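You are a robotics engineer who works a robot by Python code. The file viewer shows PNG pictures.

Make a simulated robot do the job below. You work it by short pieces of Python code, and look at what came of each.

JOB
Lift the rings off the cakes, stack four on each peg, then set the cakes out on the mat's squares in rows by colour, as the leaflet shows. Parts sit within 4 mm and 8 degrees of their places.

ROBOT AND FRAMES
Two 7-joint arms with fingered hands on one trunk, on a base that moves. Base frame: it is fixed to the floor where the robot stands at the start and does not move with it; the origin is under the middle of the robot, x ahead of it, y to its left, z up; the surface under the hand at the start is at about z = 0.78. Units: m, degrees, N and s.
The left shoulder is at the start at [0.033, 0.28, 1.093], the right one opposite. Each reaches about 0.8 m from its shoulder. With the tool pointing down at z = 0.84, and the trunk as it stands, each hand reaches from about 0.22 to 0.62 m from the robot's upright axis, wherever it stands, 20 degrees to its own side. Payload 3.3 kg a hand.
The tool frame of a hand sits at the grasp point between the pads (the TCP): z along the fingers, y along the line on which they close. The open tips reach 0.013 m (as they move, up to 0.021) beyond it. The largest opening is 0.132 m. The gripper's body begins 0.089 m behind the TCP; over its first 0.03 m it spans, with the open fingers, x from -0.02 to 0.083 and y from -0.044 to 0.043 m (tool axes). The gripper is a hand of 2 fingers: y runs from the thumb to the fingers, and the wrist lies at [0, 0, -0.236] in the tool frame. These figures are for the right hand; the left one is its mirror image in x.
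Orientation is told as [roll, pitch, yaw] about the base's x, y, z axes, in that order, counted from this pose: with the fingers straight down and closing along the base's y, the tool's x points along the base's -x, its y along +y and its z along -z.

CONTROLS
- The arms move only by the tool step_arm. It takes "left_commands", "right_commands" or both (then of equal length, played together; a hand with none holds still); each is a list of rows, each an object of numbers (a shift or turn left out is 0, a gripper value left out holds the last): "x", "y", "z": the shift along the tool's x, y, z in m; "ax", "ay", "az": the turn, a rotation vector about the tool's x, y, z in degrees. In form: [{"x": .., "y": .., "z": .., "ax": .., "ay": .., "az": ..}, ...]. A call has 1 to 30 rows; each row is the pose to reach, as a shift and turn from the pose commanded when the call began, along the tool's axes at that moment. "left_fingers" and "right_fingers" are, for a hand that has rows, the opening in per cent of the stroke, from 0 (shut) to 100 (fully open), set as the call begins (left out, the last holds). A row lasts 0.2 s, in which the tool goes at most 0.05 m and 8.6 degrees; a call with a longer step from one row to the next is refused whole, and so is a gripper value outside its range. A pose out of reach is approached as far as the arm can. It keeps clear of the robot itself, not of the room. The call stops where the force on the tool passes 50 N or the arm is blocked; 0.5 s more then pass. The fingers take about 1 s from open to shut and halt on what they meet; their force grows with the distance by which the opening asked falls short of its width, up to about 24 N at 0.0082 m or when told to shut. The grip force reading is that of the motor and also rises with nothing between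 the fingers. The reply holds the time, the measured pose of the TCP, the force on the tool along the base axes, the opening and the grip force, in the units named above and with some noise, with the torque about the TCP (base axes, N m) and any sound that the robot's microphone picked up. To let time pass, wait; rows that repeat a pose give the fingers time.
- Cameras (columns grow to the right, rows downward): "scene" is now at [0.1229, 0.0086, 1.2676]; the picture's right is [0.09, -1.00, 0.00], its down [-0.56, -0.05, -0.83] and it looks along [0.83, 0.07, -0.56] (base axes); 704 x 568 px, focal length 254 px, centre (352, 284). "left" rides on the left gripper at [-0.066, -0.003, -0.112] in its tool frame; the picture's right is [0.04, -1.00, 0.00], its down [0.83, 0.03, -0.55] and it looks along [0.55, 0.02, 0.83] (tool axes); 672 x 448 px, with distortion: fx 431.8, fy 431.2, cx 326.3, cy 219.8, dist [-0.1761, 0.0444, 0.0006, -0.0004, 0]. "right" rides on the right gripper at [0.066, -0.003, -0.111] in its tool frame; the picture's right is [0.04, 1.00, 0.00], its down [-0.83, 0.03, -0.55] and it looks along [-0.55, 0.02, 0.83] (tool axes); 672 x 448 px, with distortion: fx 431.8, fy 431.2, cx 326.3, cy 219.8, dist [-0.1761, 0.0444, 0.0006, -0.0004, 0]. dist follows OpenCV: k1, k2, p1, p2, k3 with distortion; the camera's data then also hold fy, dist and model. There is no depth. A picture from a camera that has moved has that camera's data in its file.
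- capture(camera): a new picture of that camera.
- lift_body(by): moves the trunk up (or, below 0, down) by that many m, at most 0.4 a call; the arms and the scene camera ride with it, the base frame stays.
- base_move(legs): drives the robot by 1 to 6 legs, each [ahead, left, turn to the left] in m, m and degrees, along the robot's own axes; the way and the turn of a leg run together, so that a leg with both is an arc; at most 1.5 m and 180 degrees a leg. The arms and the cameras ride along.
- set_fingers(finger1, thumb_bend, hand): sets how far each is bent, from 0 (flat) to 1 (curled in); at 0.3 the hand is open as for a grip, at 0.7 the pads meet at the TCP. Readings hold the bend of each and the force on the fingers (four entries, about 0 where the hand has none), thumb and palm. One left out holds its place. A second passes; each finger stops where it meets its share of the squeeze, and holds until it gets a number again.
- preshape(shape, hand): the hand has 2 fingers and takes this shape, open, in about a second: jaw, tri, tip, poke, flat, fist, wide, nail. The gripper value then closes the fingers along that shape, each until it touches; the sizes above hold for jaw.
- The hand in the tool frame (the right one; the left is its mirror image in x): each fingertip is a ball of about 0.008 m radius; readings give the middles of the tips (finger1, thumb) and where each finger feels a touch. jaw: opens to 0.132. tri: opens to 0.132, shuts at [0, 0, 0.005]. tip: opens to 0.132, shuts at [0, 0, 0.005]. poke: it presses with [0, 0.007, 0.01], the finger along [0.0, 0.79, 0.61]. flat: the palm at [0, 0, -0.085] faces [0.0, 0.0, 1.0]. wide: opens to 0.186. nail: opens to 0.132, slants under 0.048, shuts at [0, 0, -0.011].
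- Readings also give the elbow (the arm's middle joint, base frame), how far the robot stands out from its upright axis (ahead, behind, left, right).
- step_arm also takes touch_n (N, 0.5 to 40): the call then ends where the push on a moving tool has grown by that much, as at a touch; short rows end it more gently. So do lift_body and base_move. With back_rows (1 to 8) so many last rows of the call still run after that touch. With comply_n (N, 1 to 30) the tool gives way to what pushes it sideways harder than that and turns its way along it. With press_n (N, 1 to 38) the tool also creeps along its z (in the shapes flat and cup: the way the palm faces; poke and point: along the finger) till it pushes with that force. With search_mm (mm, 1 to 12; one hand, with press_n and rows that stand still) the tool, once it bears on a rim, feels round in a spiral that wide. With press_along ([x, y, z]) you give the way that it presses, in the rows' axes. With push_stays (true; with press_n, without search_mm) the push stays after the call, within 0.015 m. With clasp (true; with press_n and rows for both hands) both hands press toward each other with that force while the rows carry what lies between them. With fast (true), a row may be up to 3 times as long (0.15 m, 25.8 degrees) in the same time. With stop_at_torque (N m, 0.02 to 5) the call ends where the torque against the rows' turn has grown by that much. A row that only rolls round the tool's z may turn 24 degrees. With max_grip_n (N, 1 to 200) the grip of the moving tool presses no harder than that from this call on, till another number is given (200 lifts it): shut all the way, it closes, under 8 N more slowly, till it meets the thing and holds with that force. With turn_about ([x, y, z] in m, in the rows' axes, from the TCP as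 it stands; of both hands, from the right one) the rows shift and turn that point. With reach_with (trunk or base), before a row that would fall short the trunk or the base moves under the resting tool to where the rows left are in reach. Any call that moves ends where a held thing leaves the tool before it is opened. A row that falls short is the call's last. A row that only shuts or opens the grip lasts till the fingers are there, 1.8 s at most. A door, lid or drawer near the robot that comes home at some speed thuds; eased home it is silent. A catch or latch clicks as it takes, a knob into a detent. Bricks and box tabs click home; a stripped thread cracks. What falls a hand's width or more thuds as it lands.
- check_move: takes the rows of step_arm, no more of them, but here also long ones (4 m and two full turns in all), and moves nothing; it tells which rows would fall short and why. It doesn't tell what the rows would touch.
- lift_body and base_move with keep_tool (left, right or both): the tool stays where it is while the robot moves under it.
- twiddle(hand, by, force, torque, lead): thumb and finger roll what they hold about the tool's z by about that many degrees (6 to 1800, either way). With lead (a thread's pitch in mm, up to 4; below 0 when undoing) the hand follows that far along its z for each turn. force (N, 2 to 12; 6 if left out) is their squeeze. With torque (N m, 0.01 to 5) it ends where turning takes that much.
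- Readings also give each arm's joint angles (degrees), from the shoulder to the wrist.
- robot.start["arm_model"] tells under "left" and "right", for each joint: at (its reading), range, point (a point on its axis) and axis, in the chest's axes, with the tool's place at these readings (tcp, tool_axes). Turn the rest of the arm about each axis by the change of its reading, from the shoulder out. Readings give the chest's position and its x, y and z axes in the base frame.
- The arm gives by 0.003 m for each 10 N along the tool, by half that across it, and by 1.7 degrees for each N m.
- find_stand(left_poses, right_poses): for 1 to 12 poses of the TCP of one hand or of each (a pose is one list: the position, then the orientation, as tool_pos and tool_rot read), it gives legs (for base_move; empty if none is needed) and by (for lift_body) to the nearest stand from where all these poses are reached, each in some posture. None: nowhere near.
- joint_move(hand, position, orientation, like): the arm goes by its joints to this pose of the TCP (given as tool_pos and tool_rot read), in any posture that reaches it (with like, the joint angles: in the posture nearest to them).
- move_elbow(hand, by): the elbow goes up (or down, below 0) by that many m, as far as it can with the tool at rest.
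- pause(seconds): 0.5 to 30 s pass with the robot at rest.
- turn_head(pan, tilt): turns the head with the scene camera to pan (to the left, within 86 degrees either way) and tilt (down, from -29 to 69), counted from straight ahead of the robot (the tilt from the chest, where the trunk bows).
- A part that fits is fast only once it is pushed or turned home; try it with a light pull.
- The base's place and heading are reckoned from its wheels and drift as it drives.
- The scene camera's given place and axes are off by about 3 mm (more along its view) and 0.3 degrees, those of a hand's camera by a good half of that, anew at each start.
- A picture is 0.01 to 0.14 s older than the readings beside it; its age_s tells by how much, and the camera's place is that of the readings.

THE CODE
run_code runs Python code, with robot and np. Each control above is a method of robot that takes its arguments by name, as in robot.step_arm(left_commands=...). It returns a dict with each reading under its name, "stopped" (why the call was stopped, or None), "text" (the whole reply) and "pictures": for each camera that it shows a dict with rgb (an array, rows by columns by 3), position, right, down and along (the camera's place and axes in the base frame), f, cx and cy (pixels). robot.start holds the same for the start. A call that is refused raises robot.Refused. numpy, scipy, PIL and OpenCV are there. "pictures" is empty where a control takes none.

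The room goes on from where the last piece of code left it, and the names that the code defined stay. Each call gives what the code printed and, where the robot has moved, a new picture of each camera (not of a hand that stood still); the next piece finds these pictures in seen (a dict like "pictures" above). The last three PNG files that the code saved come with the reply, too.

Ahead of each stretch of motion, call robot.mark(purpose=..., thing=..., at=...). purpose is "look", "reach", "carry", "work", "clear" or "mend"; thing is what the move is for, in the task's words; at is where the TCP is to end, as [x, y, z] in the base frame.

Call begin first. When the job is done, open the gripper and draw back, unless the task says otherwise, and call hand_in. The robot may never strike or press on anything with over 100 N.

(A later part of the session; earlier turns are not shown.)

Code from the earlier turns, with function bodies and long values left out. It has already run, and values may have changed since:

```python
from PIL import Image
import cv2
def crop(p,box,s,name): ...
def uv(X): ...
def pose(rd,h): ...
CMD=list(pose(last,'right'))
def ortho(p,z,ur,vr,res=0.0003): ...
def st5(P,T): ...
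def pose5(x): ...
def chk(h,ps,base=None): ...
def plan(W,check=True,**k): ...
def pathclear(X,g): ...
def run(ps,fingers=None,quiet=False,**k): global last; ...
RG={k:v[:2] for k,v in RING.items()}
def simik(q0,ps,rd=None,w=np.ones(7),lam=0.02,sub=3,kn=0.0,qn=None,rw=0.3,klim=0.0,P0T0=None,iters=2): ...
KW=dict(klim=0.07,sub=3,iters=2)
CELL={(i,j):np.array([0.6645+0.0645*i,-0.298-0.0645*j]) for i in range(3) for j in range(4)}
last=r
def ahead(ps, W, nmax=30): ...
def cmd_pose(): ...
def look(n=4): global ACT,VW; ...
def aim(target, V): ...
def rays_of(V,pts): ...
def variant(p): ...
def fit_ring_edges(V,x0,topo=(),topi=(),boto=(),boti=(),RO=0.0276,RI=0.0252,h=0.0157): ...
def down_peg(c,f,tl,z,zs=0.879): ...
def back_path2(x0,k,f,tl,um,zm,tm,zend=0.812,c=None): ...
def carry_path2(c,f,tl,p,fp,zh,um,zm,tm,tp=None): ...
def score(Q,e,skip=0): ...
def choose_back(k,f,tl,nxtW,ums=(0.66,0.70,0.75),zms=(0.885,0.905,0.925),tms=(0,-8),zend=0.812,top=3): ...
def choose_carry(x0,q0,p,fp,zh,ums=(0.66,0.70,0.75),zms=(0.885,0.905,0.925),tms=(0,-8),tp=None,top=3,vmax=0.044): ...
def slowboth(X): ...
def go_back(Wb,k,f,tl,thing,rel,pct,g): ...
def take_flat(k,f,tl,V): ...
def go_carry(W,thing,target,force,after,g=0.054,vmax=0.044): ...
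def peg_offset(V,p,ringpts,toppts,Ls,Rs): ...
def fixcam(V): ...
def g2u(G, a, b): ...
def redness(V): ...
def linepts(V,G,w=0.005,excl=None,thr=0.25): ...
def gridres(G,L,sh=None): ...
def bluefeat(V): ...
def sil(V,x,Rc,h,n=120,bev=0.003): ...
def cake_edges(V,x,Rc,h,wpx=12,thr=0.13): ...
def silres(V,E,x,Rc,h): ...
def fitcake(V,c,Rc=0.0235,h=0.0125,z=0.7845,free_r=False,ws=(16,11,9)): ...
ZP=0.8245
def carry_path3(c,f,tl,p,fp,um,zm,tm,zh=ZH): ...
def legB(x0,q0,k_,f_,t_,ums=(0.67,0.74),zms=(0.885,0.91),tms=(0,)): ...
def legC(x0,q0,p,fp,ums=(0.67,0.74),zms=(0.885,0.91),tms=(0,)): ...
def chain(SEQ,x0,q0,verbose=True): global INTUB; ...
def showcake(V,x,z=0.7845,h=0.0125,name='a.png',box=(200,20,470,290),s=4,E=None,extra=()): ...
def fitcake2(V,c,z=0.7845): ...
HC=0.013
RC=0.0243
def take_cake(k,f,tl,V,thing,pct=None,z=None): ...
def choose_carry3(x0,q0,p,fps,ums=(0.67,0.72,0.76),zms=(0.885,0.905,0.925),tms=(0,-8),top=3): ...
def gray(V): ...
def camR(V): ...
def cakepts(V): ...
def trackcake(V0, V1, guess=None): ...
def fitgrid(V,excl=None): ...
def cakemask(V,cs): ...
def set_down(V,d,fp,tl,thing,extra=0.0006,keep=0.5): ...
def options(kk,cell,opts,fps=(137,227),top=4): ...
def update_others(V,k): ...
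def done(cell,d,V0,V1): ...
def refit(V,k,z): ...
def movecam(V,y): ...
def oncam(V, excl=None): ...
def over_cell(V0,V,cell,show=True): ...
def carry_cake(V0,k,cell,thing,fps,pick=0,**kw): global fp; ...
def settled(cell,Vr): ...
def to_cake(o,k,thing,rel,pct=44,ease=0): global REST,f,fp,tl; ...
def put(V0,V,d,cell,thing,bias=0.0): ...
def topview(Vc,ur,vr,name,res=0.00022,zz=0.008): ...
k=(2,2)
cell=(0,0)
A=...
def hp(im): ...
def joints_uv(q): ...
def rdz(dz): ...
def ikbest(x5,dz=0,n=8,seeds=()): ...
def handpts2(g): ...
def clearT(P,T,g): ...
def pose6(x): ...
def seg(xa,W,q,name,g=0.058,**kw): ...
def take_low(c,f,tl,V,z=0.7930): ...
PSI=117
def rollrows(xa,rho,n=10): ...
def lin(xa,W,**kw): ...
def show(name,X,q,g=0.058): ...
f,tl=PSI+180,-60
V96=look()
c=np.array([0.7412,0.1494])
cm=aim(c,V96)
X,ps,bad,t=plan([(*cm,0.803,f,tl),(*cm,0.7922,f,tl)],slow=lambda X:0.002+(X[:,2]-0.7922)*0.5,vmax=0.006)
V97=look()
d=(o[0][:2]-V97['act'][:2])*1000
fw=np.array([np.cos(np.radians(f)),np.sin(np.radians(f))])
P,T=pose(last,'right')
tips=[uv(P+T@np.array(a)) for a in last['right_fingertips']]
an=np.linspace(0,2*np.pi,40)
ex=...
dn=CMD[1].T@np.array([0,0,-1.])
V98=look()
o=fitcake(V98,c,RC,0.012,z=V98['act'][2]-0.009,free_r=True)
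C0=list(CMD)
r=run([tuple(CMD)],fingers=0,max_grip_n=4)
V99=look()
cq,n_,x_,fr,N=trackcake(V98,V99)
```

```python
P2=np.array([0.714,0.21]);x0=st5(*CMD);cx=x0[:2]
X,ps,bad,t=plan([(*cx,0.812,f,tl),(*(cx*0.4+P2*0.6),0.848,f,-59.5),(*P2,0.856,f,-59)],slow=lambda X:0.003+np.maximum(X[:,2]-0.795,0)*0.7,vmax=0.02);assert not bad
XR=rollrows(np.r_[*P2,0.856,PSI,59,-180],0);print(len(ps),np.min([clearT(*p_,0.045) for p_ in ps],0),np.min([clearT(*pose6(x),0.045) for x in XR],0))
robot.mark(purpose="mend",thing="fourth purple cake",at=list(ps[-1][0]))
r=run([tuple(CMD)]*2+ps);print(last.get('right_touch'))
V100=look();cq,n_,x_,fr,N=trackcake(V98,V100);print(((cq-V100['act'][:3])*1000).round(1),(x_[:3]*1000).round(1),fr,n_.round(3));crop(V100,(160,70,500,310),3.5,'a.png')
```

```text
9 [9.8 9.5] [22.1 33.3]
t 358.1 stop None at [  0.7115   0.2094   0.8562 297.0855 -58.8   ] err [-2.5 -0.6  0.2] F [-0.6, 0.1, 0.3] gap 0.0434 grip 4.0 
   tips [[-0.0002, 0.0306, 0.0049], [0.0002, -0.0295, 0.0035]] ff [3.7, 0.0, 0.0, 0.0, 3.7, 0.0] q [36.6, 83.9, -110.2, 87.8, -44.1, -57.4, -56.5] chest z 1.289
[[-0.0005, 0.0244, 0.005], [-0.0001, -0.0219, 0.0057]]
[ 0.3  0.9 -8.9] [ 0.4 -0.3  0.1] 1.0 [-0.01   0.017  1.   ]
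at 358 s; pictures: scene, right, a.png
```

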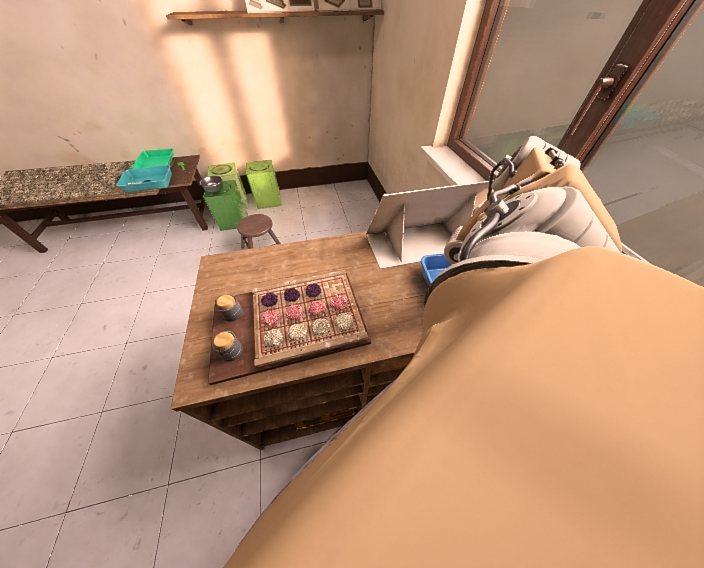

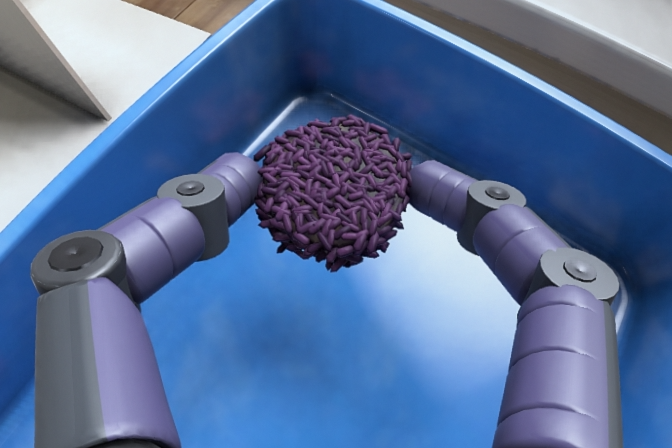

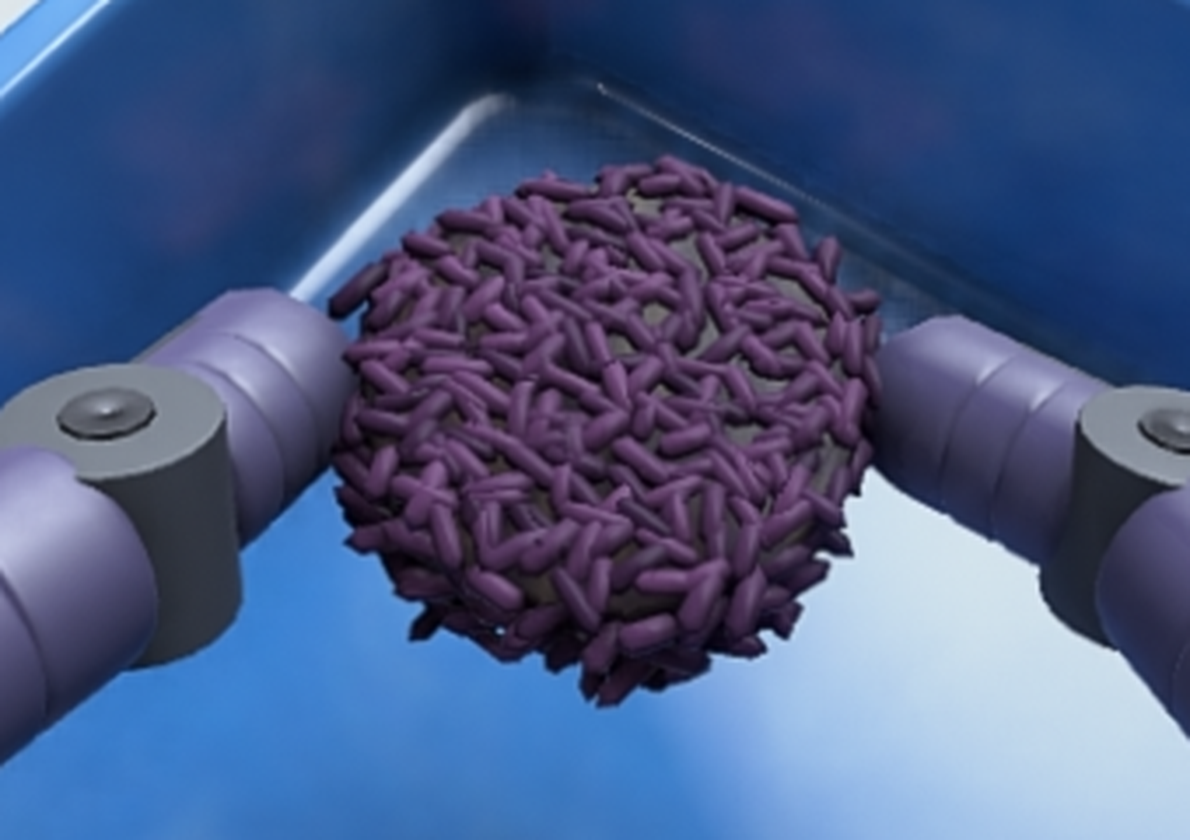

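```python
s_=(1-np.cos(np.linspace(0,np.pi,14)[1:]))/2
XR=[np.r_[*P2,0.856,PSI,59,-180+180*a] for a in s_]
XD=lin(XR[-1],[(*P2,0.83,PSI,59),(*P2,0.8095,PSI,59)],slow=lambda X:0.003+(X[:,2]-0.8095)*0.5,vmax=0.014)
ps=[pose6(x) for x in XR+XD];print(len(ps),chk('right',ps),np.min([clearT(*p_,0.045) for p_ in ps],0));assert not chk('right',ps)[0]
robot.mark(purpose="mend",thing="fourth purple cake",at=list(ps[-1][0]))
r=run(ps);print(last.get('right_touch'),last['right_ft_torque'])
f,tl=PSI,59
V101=look();cq,n_,x_,fr,N=trackcake(V98,V101);print(((cq-V101['act'][:3])*1000).round(1),(x_[:3]*1000).round(1),fr,n_.round(3),np.degrees(np.arccos(n_[2])))
```

```text
18 ([], 'every row is in reach') [21.8 15. ]
t 362.1 stop None at [  0.7143   0.2075   0.8096 116.9423  59.2004] err [ 0.3 -2.6  0.1] F [0.4, -0.3, 0.4] gap 0.0432 grip 4.1 
   tips [[-0.0002, 0.0306, 0.0049], [0.0002, -0.0295, 0.0035]] ff [3.8, 0.0, 0.0, 0.1, 3.7, 0.0] q [19.9, 75.0, -96.4, 75.9, -38.4, -56.0, 119.7] chest z 1.2895
[[0.0002, 0.0241, 0.0045], [0.0004, -0.0217, 0.0051]] [-0.05, 0.03, 0.01]
[-6.5 12.9  2.8] [-2.2  5.5 -0.4] 0.0125 [ 0.183 -0.86  -0.476] 118.41733996922905
at 362 s; pictures: scene, right
```

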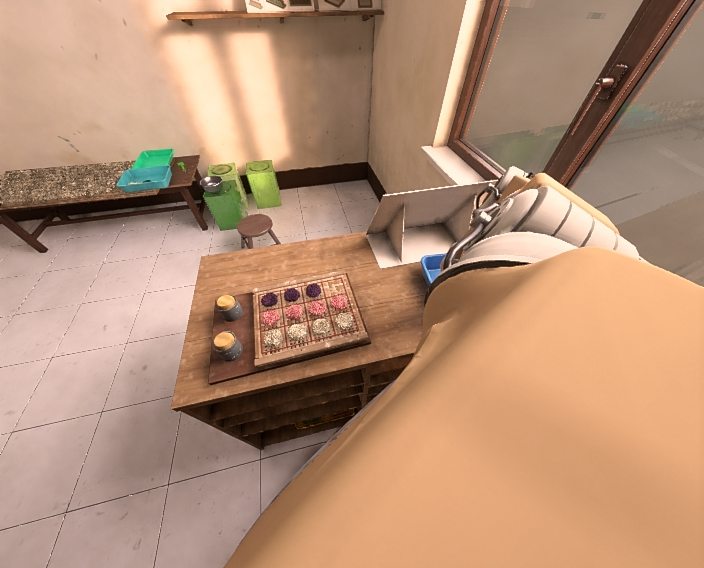

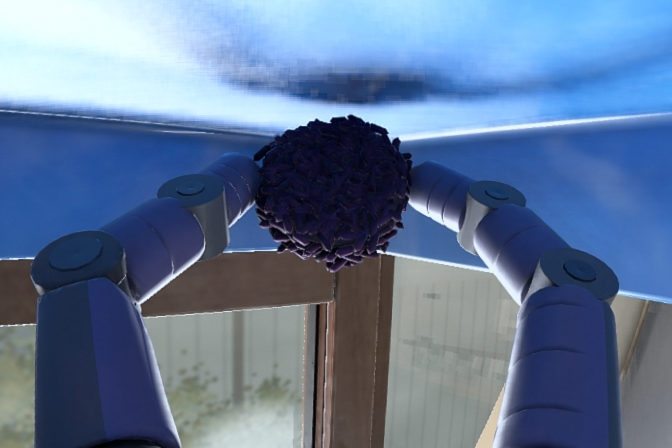

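```python
x0=st5(*CMD);bk=-np.array([np.cos(np.radians(PSI)),np.sin(np.radians(PSI))])
p1=pose5([*(x0[:2]+0.001*bk),0.8072,f,tl]);p2=pose5([*(x0[:2]+0.003*bk),0.8062,f,tl])
robot.mark(purpose="mend",thing="fourth purple cake",at=list(p2[0]))
r=run([p1,p2])
if abs(r['right_contact_force'][2])<8: r=run([tuple(CMD)]*2,fingers=46)
V102=look();print(V102['act'],last['right_finger_gap'])
```

```text
t 363.0 stop None at [  0.7171   0.2064   0.8075 117.1143  59.    ] err [ 1.7 -0.9  1.3] F [-0.1, -0.1, 0.0] gap 0.0432 grip 4.0 
   tips [[-0.0002, 0.0306, 0.0049], [0.0002, -0.0295, 0.0035]] ff [3.7, 0.0, 0.1, 0.0, 3.6, 0.0] q [19.7, 74.6, -96.0, 76.2, -39.1, -56.5, 120.3] chest z 1.2895
t 364.1 stop None at [  0.7169   0.2065   0.8077 117.1143  59.    ] err [ 1.6 -0.8  1.5] F [0.1, 0.3, -0.3] gap 0.06 grip 0.1 
   tips [[-0.0005, 0.0377, 0.0052], [-0.0004, -0.0395, 0.005]] ff [0.0, 0.0, 0.0, 0.0, 0.0, 0.0] q [19.7, 74.6, -96.0, 76.2, -39.1, -56.5, 120.3] chest z 1.2895
[  0.7169   0.2065   0.8077 117.111   59.0272] 0.06
at 364 s; pictures: scene, right
```

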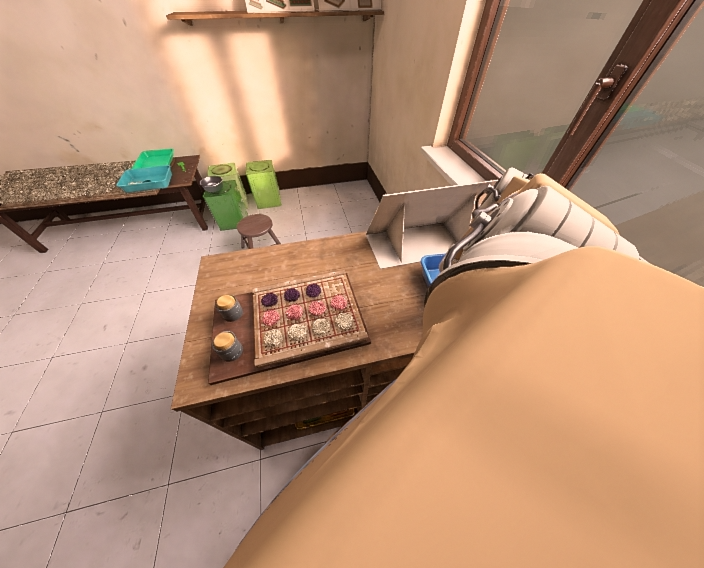

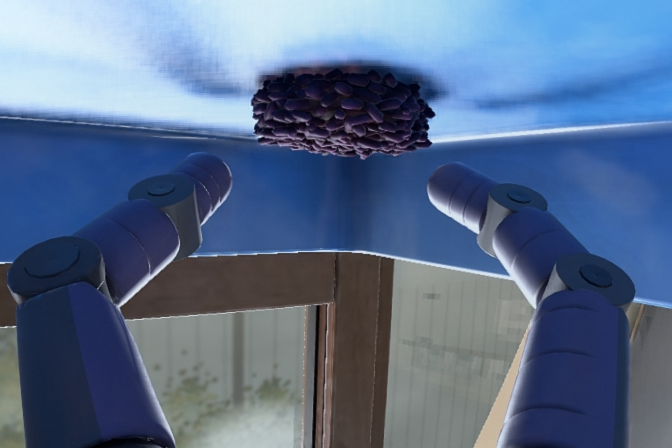

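```python
ra=rays_of(V102,[(252,118),(433,122)]);az=np.arctan2(ra[:,4],ra[:,3]);dist=0.0243/np.sin(abs(az[0]-az[1])/2);cg=ra[0,:2]+dist*np.array([np.cos(az.mean()),np.sin(az.mean())]);print(cg)
RG[k]=cg;INTUB={k};x0=st5(*CMD);f,tl=122,20
W=[(*((x0[:2]+cg)/2),0.815,(PSI+f)/2,42),(*cg,0.813,f,tl+3),(*cg,0.810,f,tl)]
X,ps,bad,t=plan(W);print(len(ps),t,np.min([clearT(*p_,0.06) for p_ in ps],0));assert not bad
Q,e=simik(last['right_joint angles'],ps+[pose5([*cg,0.793,f,tl])],**KW)
oc=choose_carry3([*cg,0.793,f,tl],Q[-1],CELL[cell],(227,),top=2);print(ahead(ps,[(*cg,0.793,f,tl)]+oc[0][2]+[(*CELL[cell],ZP,227,tl)]))
robot.mark(purpose="reach",thing="fourth purple cake",at=list(pose5([*cg,0.793,f,tl])[0]))
r=run(ps)
V103=look();o=fitcake(V103,cg,RC,HC,z=0.7838,free_r=True);print(V103['act'],o[:3]);cc=o[0][:2]
B=ortho(V103,0.7958,(cc[0]-0.03,cc[0]+0.03),(cc[1]-0.03,cc[1]+0.03),0.00015)[:400,:400];a,b=hp(A),hp(B);res_=[]
for ang in range(0,360,2):
    M=cv2.getRotationMatrix2D((200,200),ang,1);t_=cv2.warpAffine(a,M,(400,400))[110:290,110:290];m=cv2.matchTemplate(b[80:320,80:320],t_,cv2.TM_CCOEFF_NORMED);res_.append((m.max(),ang))
res_.sort(reverse=True);print(res_[:3],np.median([r_[0] for r_ in res_]))
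M=cv2.getRotationMatrix2D((200,200),res_[0][1],1)
Image.fromarray((np.hstack([cv2.warpAffine(A,M,(400,400)),B]).astype(float)*1.8).clip(0,255).astype(np.uint8)).resize((1280,640)).save('b.png')
```

```text
[0.7224 0.1912]
7 every row is in reach [31.8 19.3]
  carry 17.9 (227, 0.72, 0.885, 0) [ 37.  66. -59.  92. -50. -22.   3.] m 25 jump 10 rows 21
  carry 17.5 (227, 0.76, 0.885, 0) [ 37.  66. -59.  92. -50. -22.   3.] m 20 jump 11 rows 21
([], 'every row is in reach')
t 365.9 stop None at [  0.7237   0.1901   0.8118 122.0661  19.8001] err [ 1.2 -1.1  1.8] F [0.4, 0.0, 0.4] gap 0.06 grip 0.1 
   tips [[-0.0005, 0.0377, 0.0052], [-0.0004, -0.0395, 0.005]] ff [0.0, 0.0, 0.1, 0.1, 0.1, 0.1] q [18.2, 95.2, -99.9, 77.7, -10.2, -2.7, 95.7] chest z 1.2895
[  0.7237   0.1901   0.8118 122.0012  19.7591] (array([0.7213, 0.1925, 0.0237]), 160, np.float64(0.0006220203816667645))
[(np.float32(0.55955255), 348), (np.float32(0.55824566), 346), (np.float32(0.47029918), 350)] 0.1344837
at 366 s; pictures: scene, right, b.png
```

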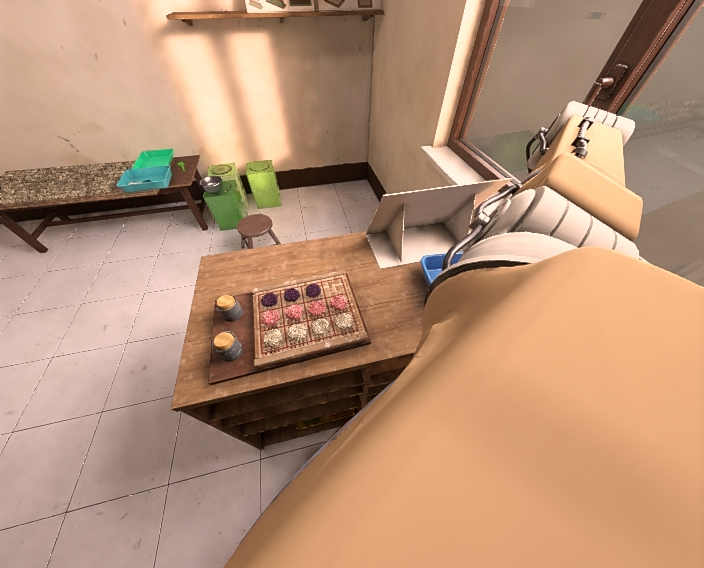

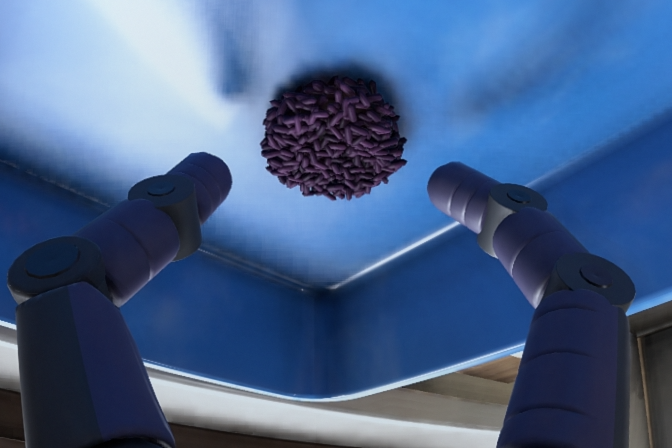

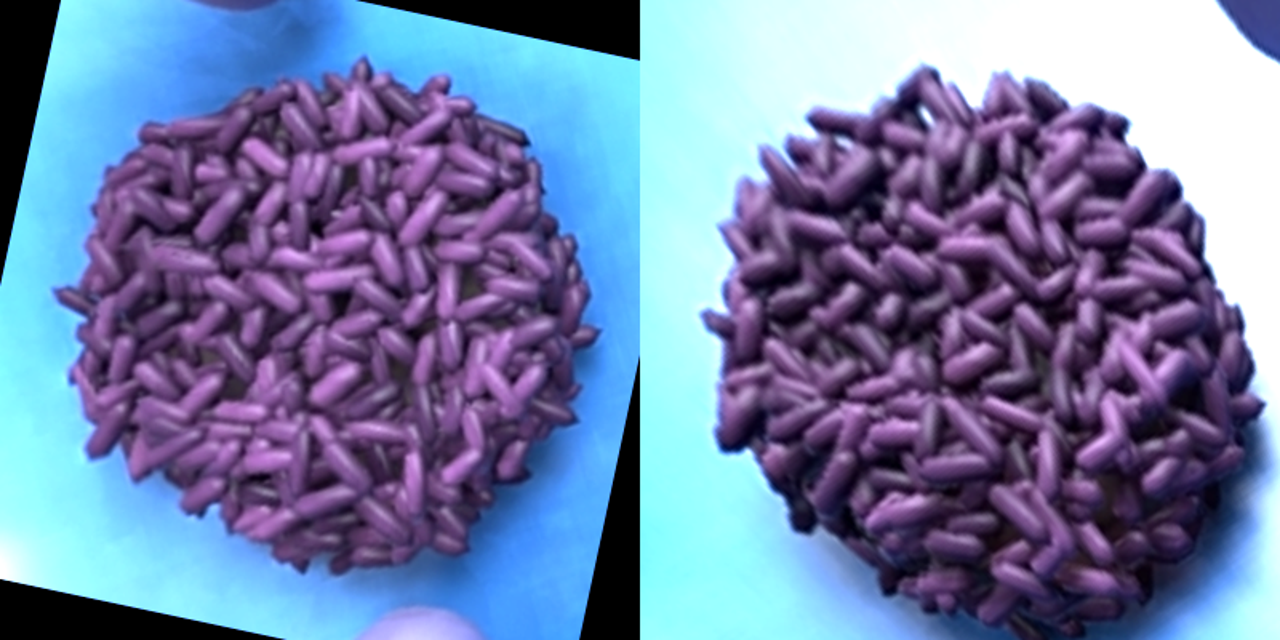

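```python
c=np.array([0.7217,0.1919]);RG[k]=c
def take_low(c,f,tl,V,z=0.7930):
    x0=st5(*CMD);cm=aim(c,V);dz=-0.5*(V['act'][2]-x0[2])
    X,ps,bad,t=plan([(*cm,min(0.803,x0[2]-0.002),f,tl),(*cm,z+dz,f,tl)],vmax=0.007);assert not bad,t
    robot.mark(purpose="reach",thing="fourth purple cake",at=list(ps[-1][0]))
    run(ps);print(last.get('right_touch'));V=look();o=fitcake(V,c,RC,HC,z=V['act'][2]-0.0097,free_r=True);d=(o[0][:2]-V['act'][:2])*1000
    fw=np.array([np.cos(np.radians(f)),np.sin(np.radians(f))]);print(o[:3],'fwd %.1f left %.1f ball z %.4f'%(d@fw,d@[-fw[1],fw[0]],V['act'][2]))
    V['cake']=np.r_[o[0][:2],V['act'][2]-0.0097];V['R']=o[0][2];showcake(V,o[0],z=V['cake'][2],h=HC,E=o[3]);return V
V104=take_low(c,f,tl,V103,z=0.7927)
```

```text
t 366.9 stop None at [  0.7223   0.193    0.7937 122.0661  19.8001] err [1.2 0.5 1.9] F [0.5, 0.1, 0.3] gap 0.06 grip 0.1 
   tips [[-0.0005, 0.0377, 0.0052], [-0.0004, -0.0395, 0.005]] ff [0.3, 0.0, 0.1, 0.0, 0.1, 0.0] q [17.2, 91.4, -100.8, 73.3, -8.6, -1.9, 96.8] chest z 1.2895
[[0.0042, 0.0394, 0.0138], None]
(array([0.7219, 0.1929, 0.0237]), 159, np.float64(0.0006508896983975284)) fwd 0.1 left 0.4 ball z 0.7937
at 367 s; pictures: scene, right, a.png
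```

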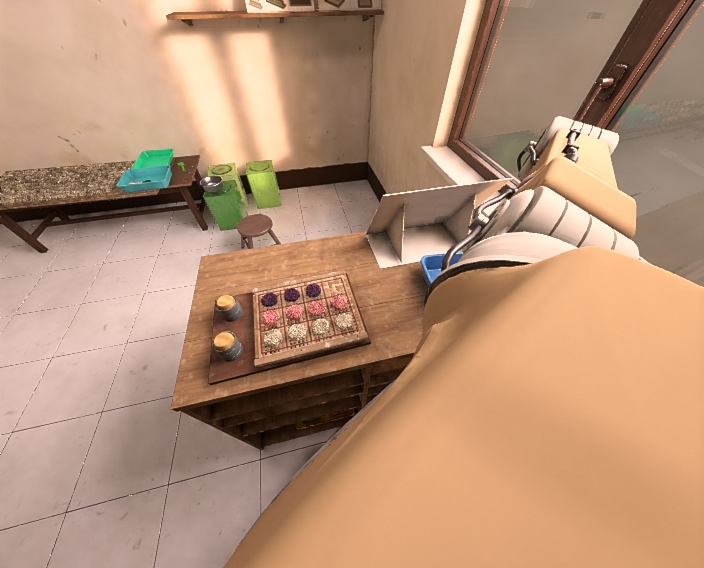

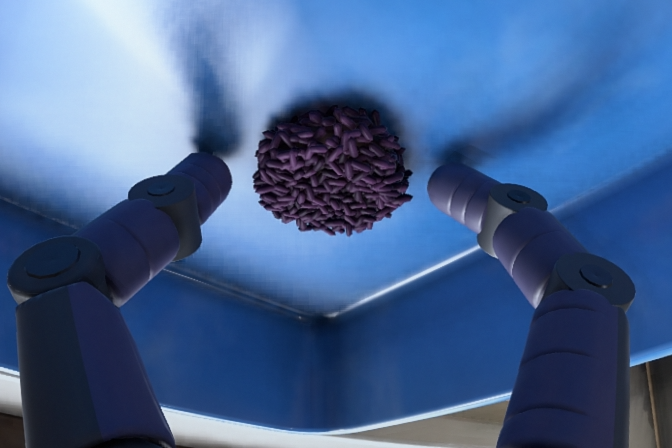

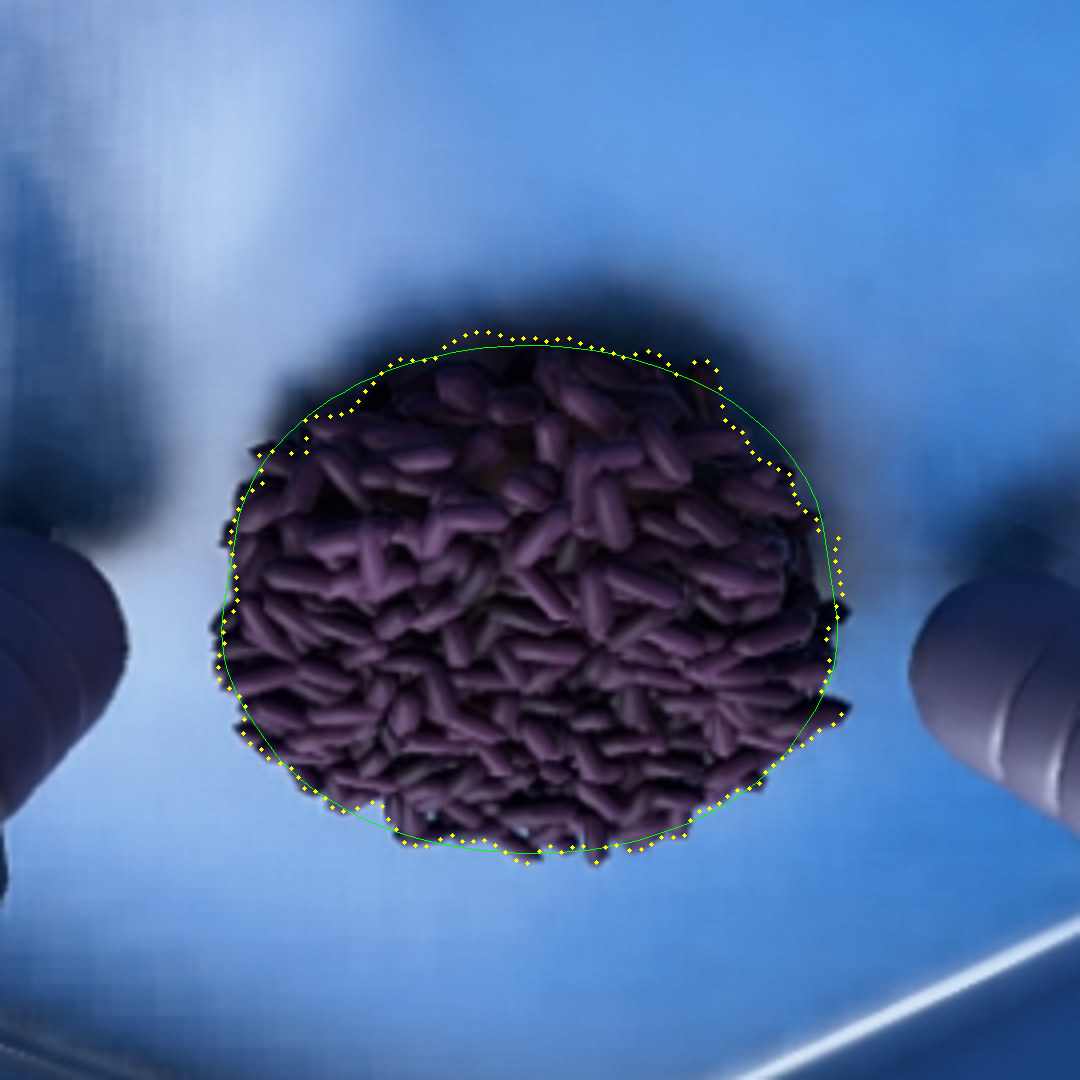

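```python
x0=st5(*CMD);p1=pose5(x0+[0,0,-0.0006,0,0])
robot.mark(purpose="carry",thing="fourth purple cake",at=list(pose5([*CELL[cell],ZP,227,tl])[0]))
r=run([p1]*5,fingers=0,max_grip_n=4);print(last.get('right_touch'))
V105=look();cq,n_,x_,fr,N=trackcake(V104,V105);print(((cq-V105['act'][:3])*1000).round(1),(x_[:3]*1000).round(1),fr,np.degrees(np.arccos(n_[2])))
```

```text
t 368.8 stop None at [  0.722    0.1918   0.7929 122.1339  19.8001] err [ 1.  -0.7  1.7] F [0.1, -0.3, 1.8] gap 0.0424 grip 4.5 
   tips [[-0.0002, 0.0315, 0.0056], [-0.0007, -0.0285, 0.0045]] ff [5.9, 0.1, 0.0, 0.0, 3.9, 0.0] q [17.1, 91.4, -100.9, 73.5, -8.3, -2.1, 96.9] chest z 1.2895
[[0.0018, 0.0274, 0.0092], [-0.0004, -0.0223, 0.0043]]
[-1.4 -0.2 -9.1] [-1.  -0.1  0.6] 0.98125 0.14535639095289554
at 369 s; pictures: scene, right
```

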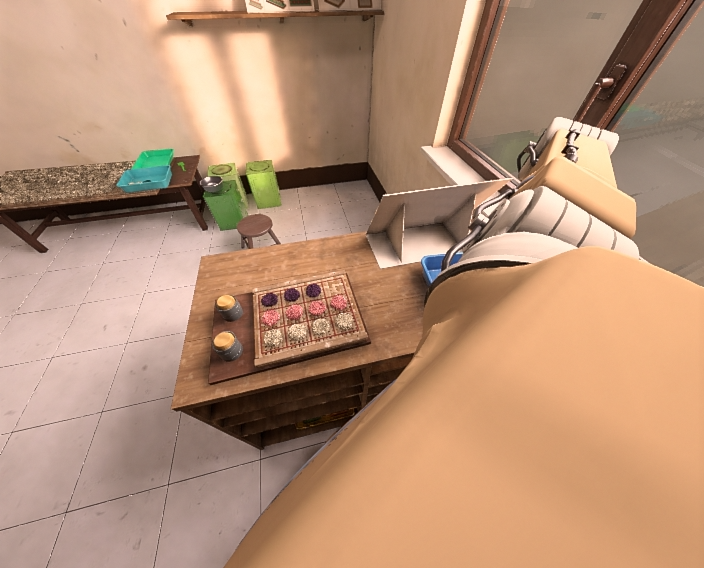

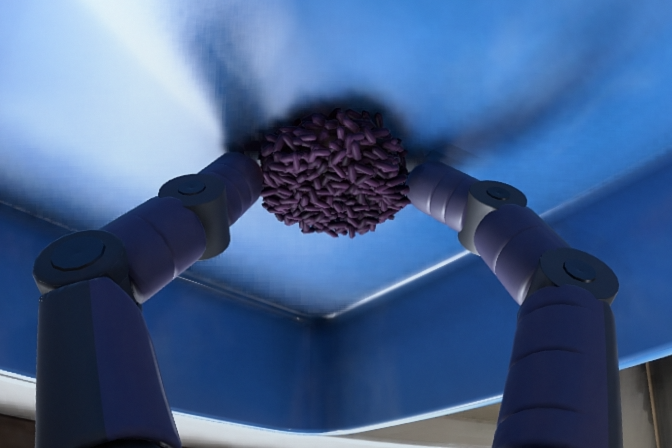

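```python
fp=227;oc=choose_carry3(st5(*CMD),last['right_joint angles'],CELL[cell],(227,),top=1)
sl=lambda X:np.where(X[:,1]>-0.1,0.003+np.maximum(X[:,2]-0.797,0)*0.5,1)
X,ps,bad,t=plan(oc[0][2],slow=sl,vmax=0.038,acc=0.014);print(len(ps),t,pathclear(X,0.05));assert not bad and len(ps)<=30
robot.mark(purpose="carry",thing="fourth purple cake",at=list(pose5([*CELL[cell],ZP,227,tl])[0]))
r=run(ps);assert r['stopped'] is None
INTUB.discard(k);V106=look();d,c_,y=over_cell(V104,V106,cell)
```

```text
carry 17.9 (227, 0.72, 0.885, 0) [ 37.  66. -58.  91. -50. -23.   3.] m 25 jump 9 rows 21
23 every row is in reach [0.0279 0.0279]
t 374.0 stop None at [  0.6509  -0.2922   0.8409 226.7     19.9   ] err [ 2.5 -2.7  1.9] F [-0.6, -0.9, -0.1] gap 0.0422 grip 4.2 
   tips [[0.0, 0.0309, 0.0062], [-0.0007, -0.0285, 0.0045]] ff [3.7, 0.1, 0.0, 0.0, 3.7, 0.0] q [37.4, 67.3, -57.4, 95.2, -52.3, -23.2, 6.1] chest z 1.2919
cake [ 0.6501 -0.2923  0.8298] lean 0.5 moved in hand [ 0.2 -0.8 -0. ] inl 0.83 160 in hand [ 0.4 -1.2 -9.7]
cam fix [-1.2  1.1 -1.3 -2.4  1.7 -1.8] [23, 18] res 0.05  TO GO (mm) [ -1.6   2.8 -14.7] if it rests [ 9.1 15.4]
at 374 s; pictures: scene, right, a.png
```

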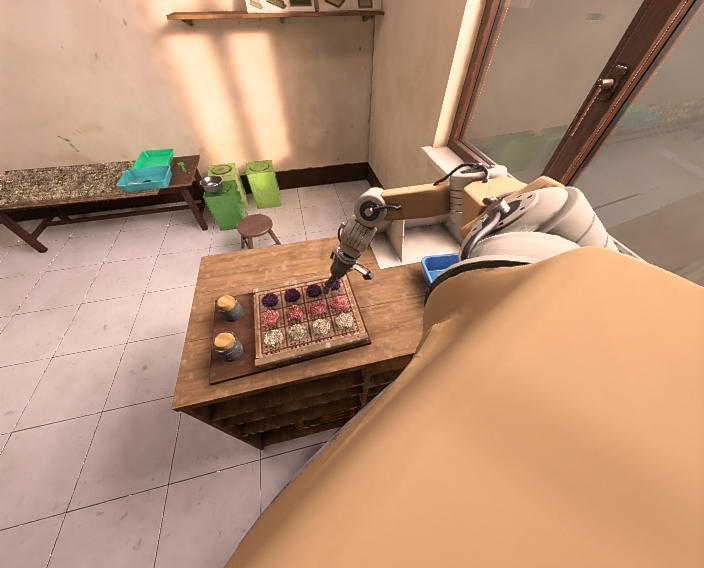

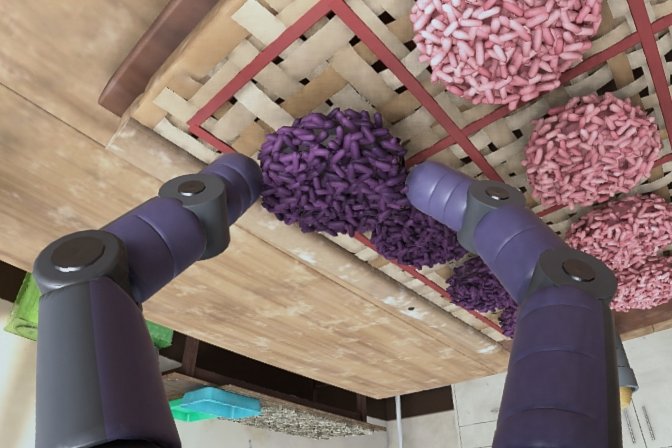

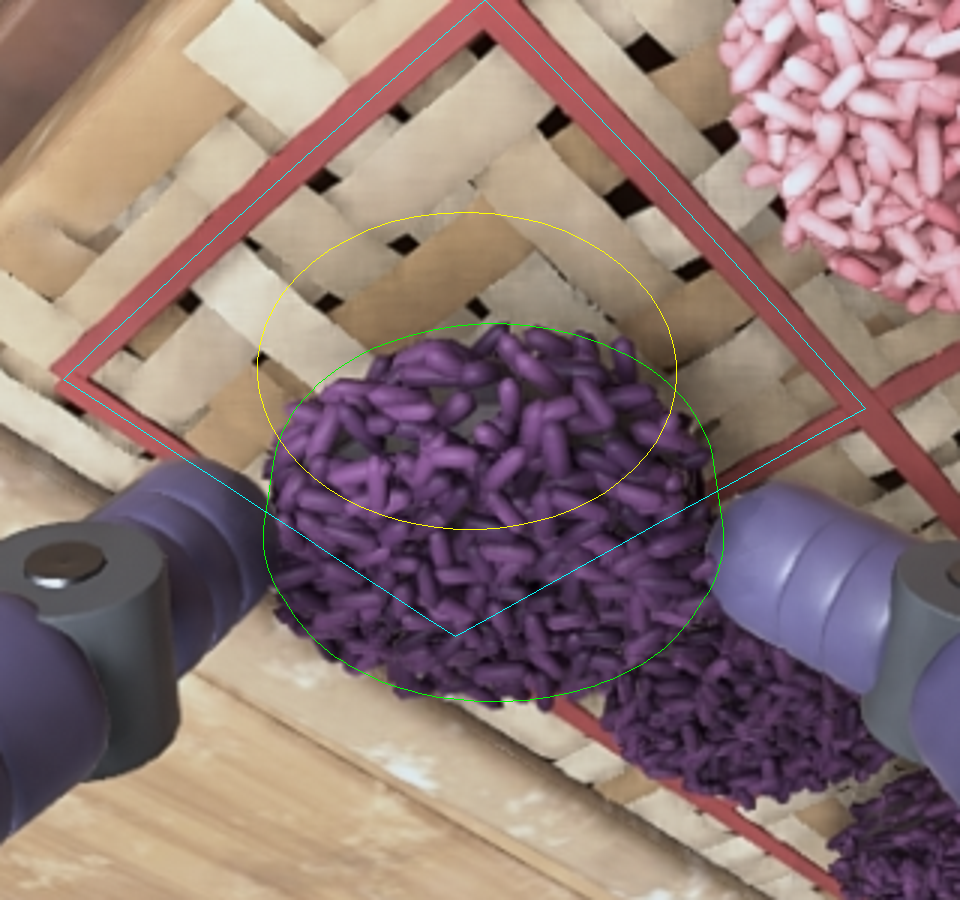

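```python
import inspect
V107,d=put(V104,V106,d,cell,"fourth purple cake",bias=0.0003)
print(d)
```

```text
ball over underside 9.4 extra -0.8
rows 3 [ 0.6478 -0.2873  0.8257]
t 374.8 stop None at [  0.6494  -0.2892   0.826  227.1     19.9   ] err [ 1.6 -2.   0.3] F [-0.4, 0.4, -0.4] gap 0.0422 grip 3.8 
   tips [[0.0, 0.0309, 0.0062], [-0.0007, -0.0285, 0.0045]] ff [3.7, 0.1, 0.1, 0.1, 3.7, 0.1] q [36.2, 66.3, -58.0, 92.5, -49.6, -22.5, 3.2] chest z 1.2919
cake [ 0.6481 -0.2894  0.8172] lean 0.4 moved in hand [ 0.2 -0.8 -0.1] inl 0.86 160 in hand [ 0.4 -1.2 -9.8]
cam fix [-1.6  0.9  1.  -1.2  0.8 -0.4] [9, 14] res 0.05  TO GO (mm) [ 0.3 -0.  -2.1] if it rests [1.8 1.7]
[ 0.0003 -0.     -0.0021]
at 375 s; pictures: scene, right, a.png
```

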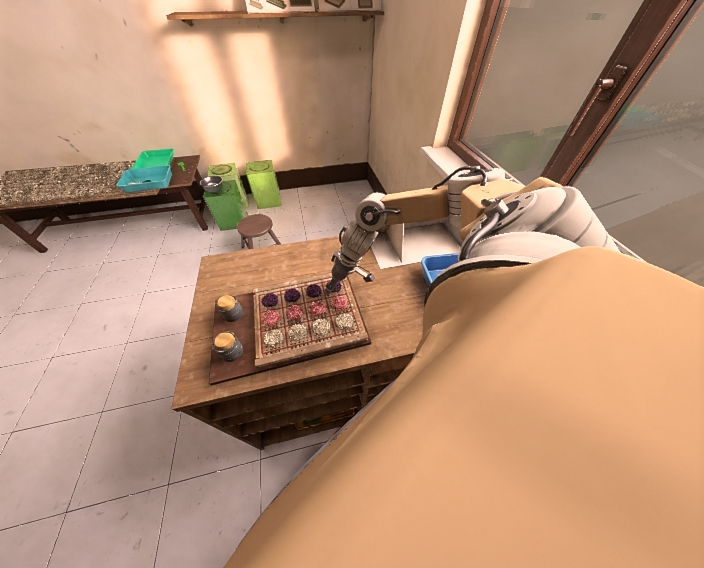

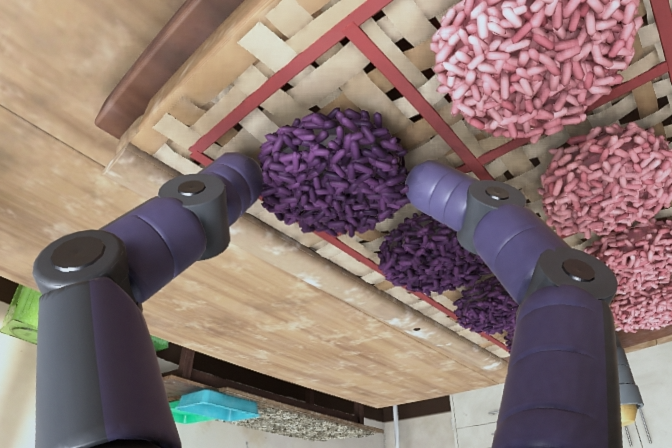

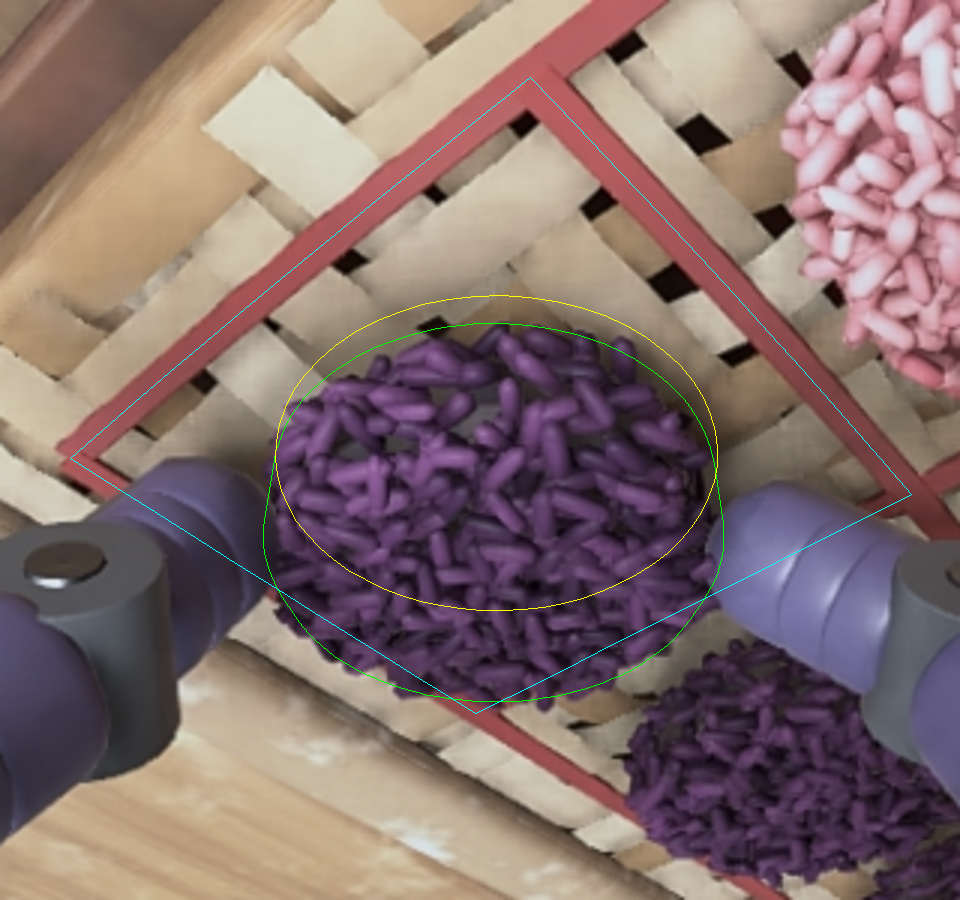

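```python
x=st5(*CMD);x[:3]+=[0.0002,0,-0.0016]
robot.mark(purpose="carry",thing="fourth purple cake",at=list(pose5(x)[0]))
r=run([pose5(x)])
V108=look();d,c,y=over_cell(V104,V108,cell)
```

```text
t 375.2 stop None at [  0.6482  -0.2894   0.8256 227.2     20.    ] err [ 0.2 -2.1  1.5] F [0.6, 0.4, 2.3] gap 0.042 grip 3.8 
   tips [[-0.0001, 0.0306, 0.0046], [-0.0007, -0.0285, 0.0045]] ff [6.1, 0.0, 0.0, 0.0, 3.8, 0.0] q [36.0, 66.3, -58.1, 92.3, -49.3, -22.4, 3.0] chest z 1.2919
cake [ 0.6481 -0.2902  0.8158] lean 0.4 moved in hand [ 0.2 -0.7 -0. ] inl 0.86 160 in hand [ 0.4 -1.1 -9.7]
cam fix [-0.5  0.3 -0.1 -3.   0.9 -3. ] [11, 13] res 0.06  TO GO (mm) [ 0.4  0.7 -0.6] if it rests [0.8 1.2]
at 375 s; pictures: scene, a.png
```

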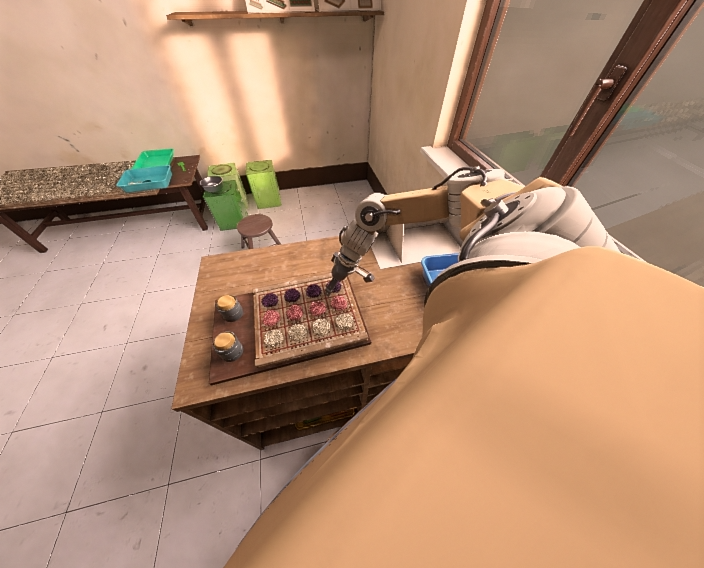

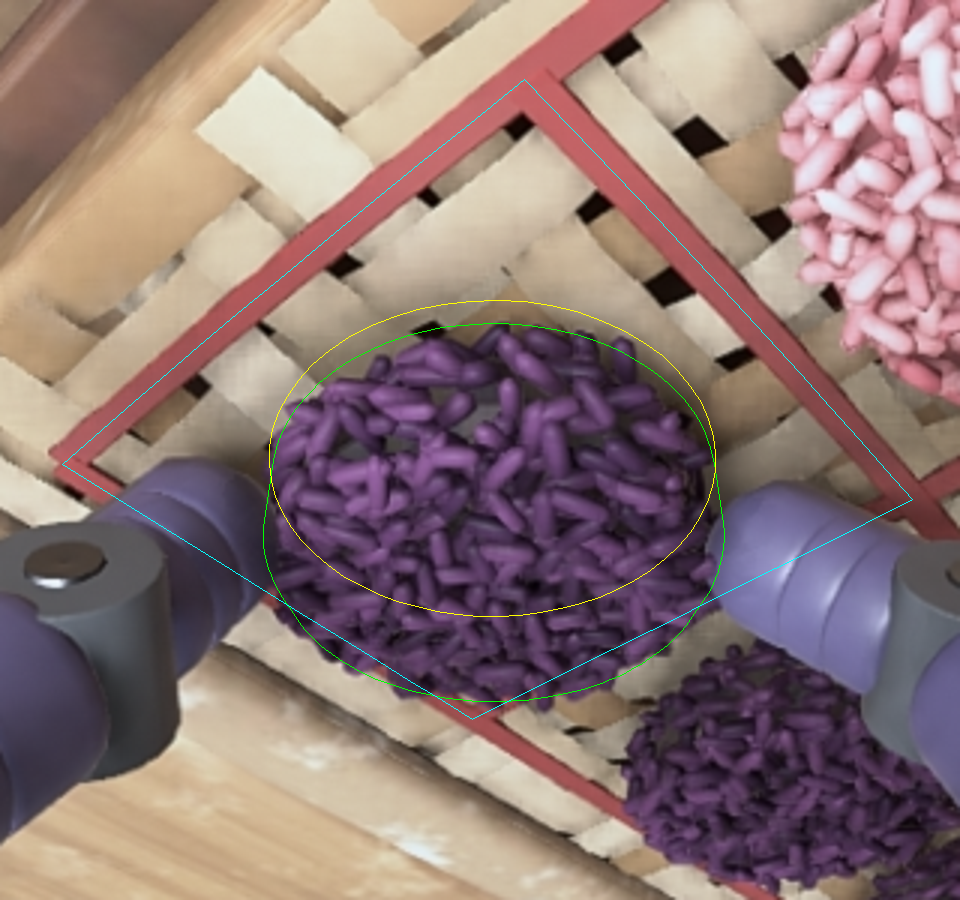

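```python
done(cell,d,V104,V108);LASTCELL=cell
x=st5(*CMD);x1=x.copy();x1[2]+=0.0008;x2=x.copy();x2[2]+=0.015
robot.mark(purpose="clear",thing="fourth purple cake",at=list(pose5(x2)[0]))
r=run([pose5(x1)]*3+[pose5(x2)],fingers=44)
V109=look();settled(cell,V109)
```

```text
t 377.1 stop None at [  0.6494  -0.2866   0.8382 227.2     20.    ] err [ 1.4  0.7 -0.9] F [-1.1, -0.1, -0.3] gap 0.059 grip 0.1 
   tips [[-0.0003, 0.0386, 0.0062], [-0.0003, -0.0386, 0.005]] ff [0.0, 0.0, 0.1, 0.0, 0.0, 0.0] q [36.9, 67.7, -57.3, 94.8, -51.6, -22.5, 4.9] chest z 1.2919
SETTLED (0, 0) off (mm) [0.3 0.9] by size [ 0.1  0.7 -0.2] lean 0.3 inl 0.86
at 377 s; pictures: scene, right, b.png
```

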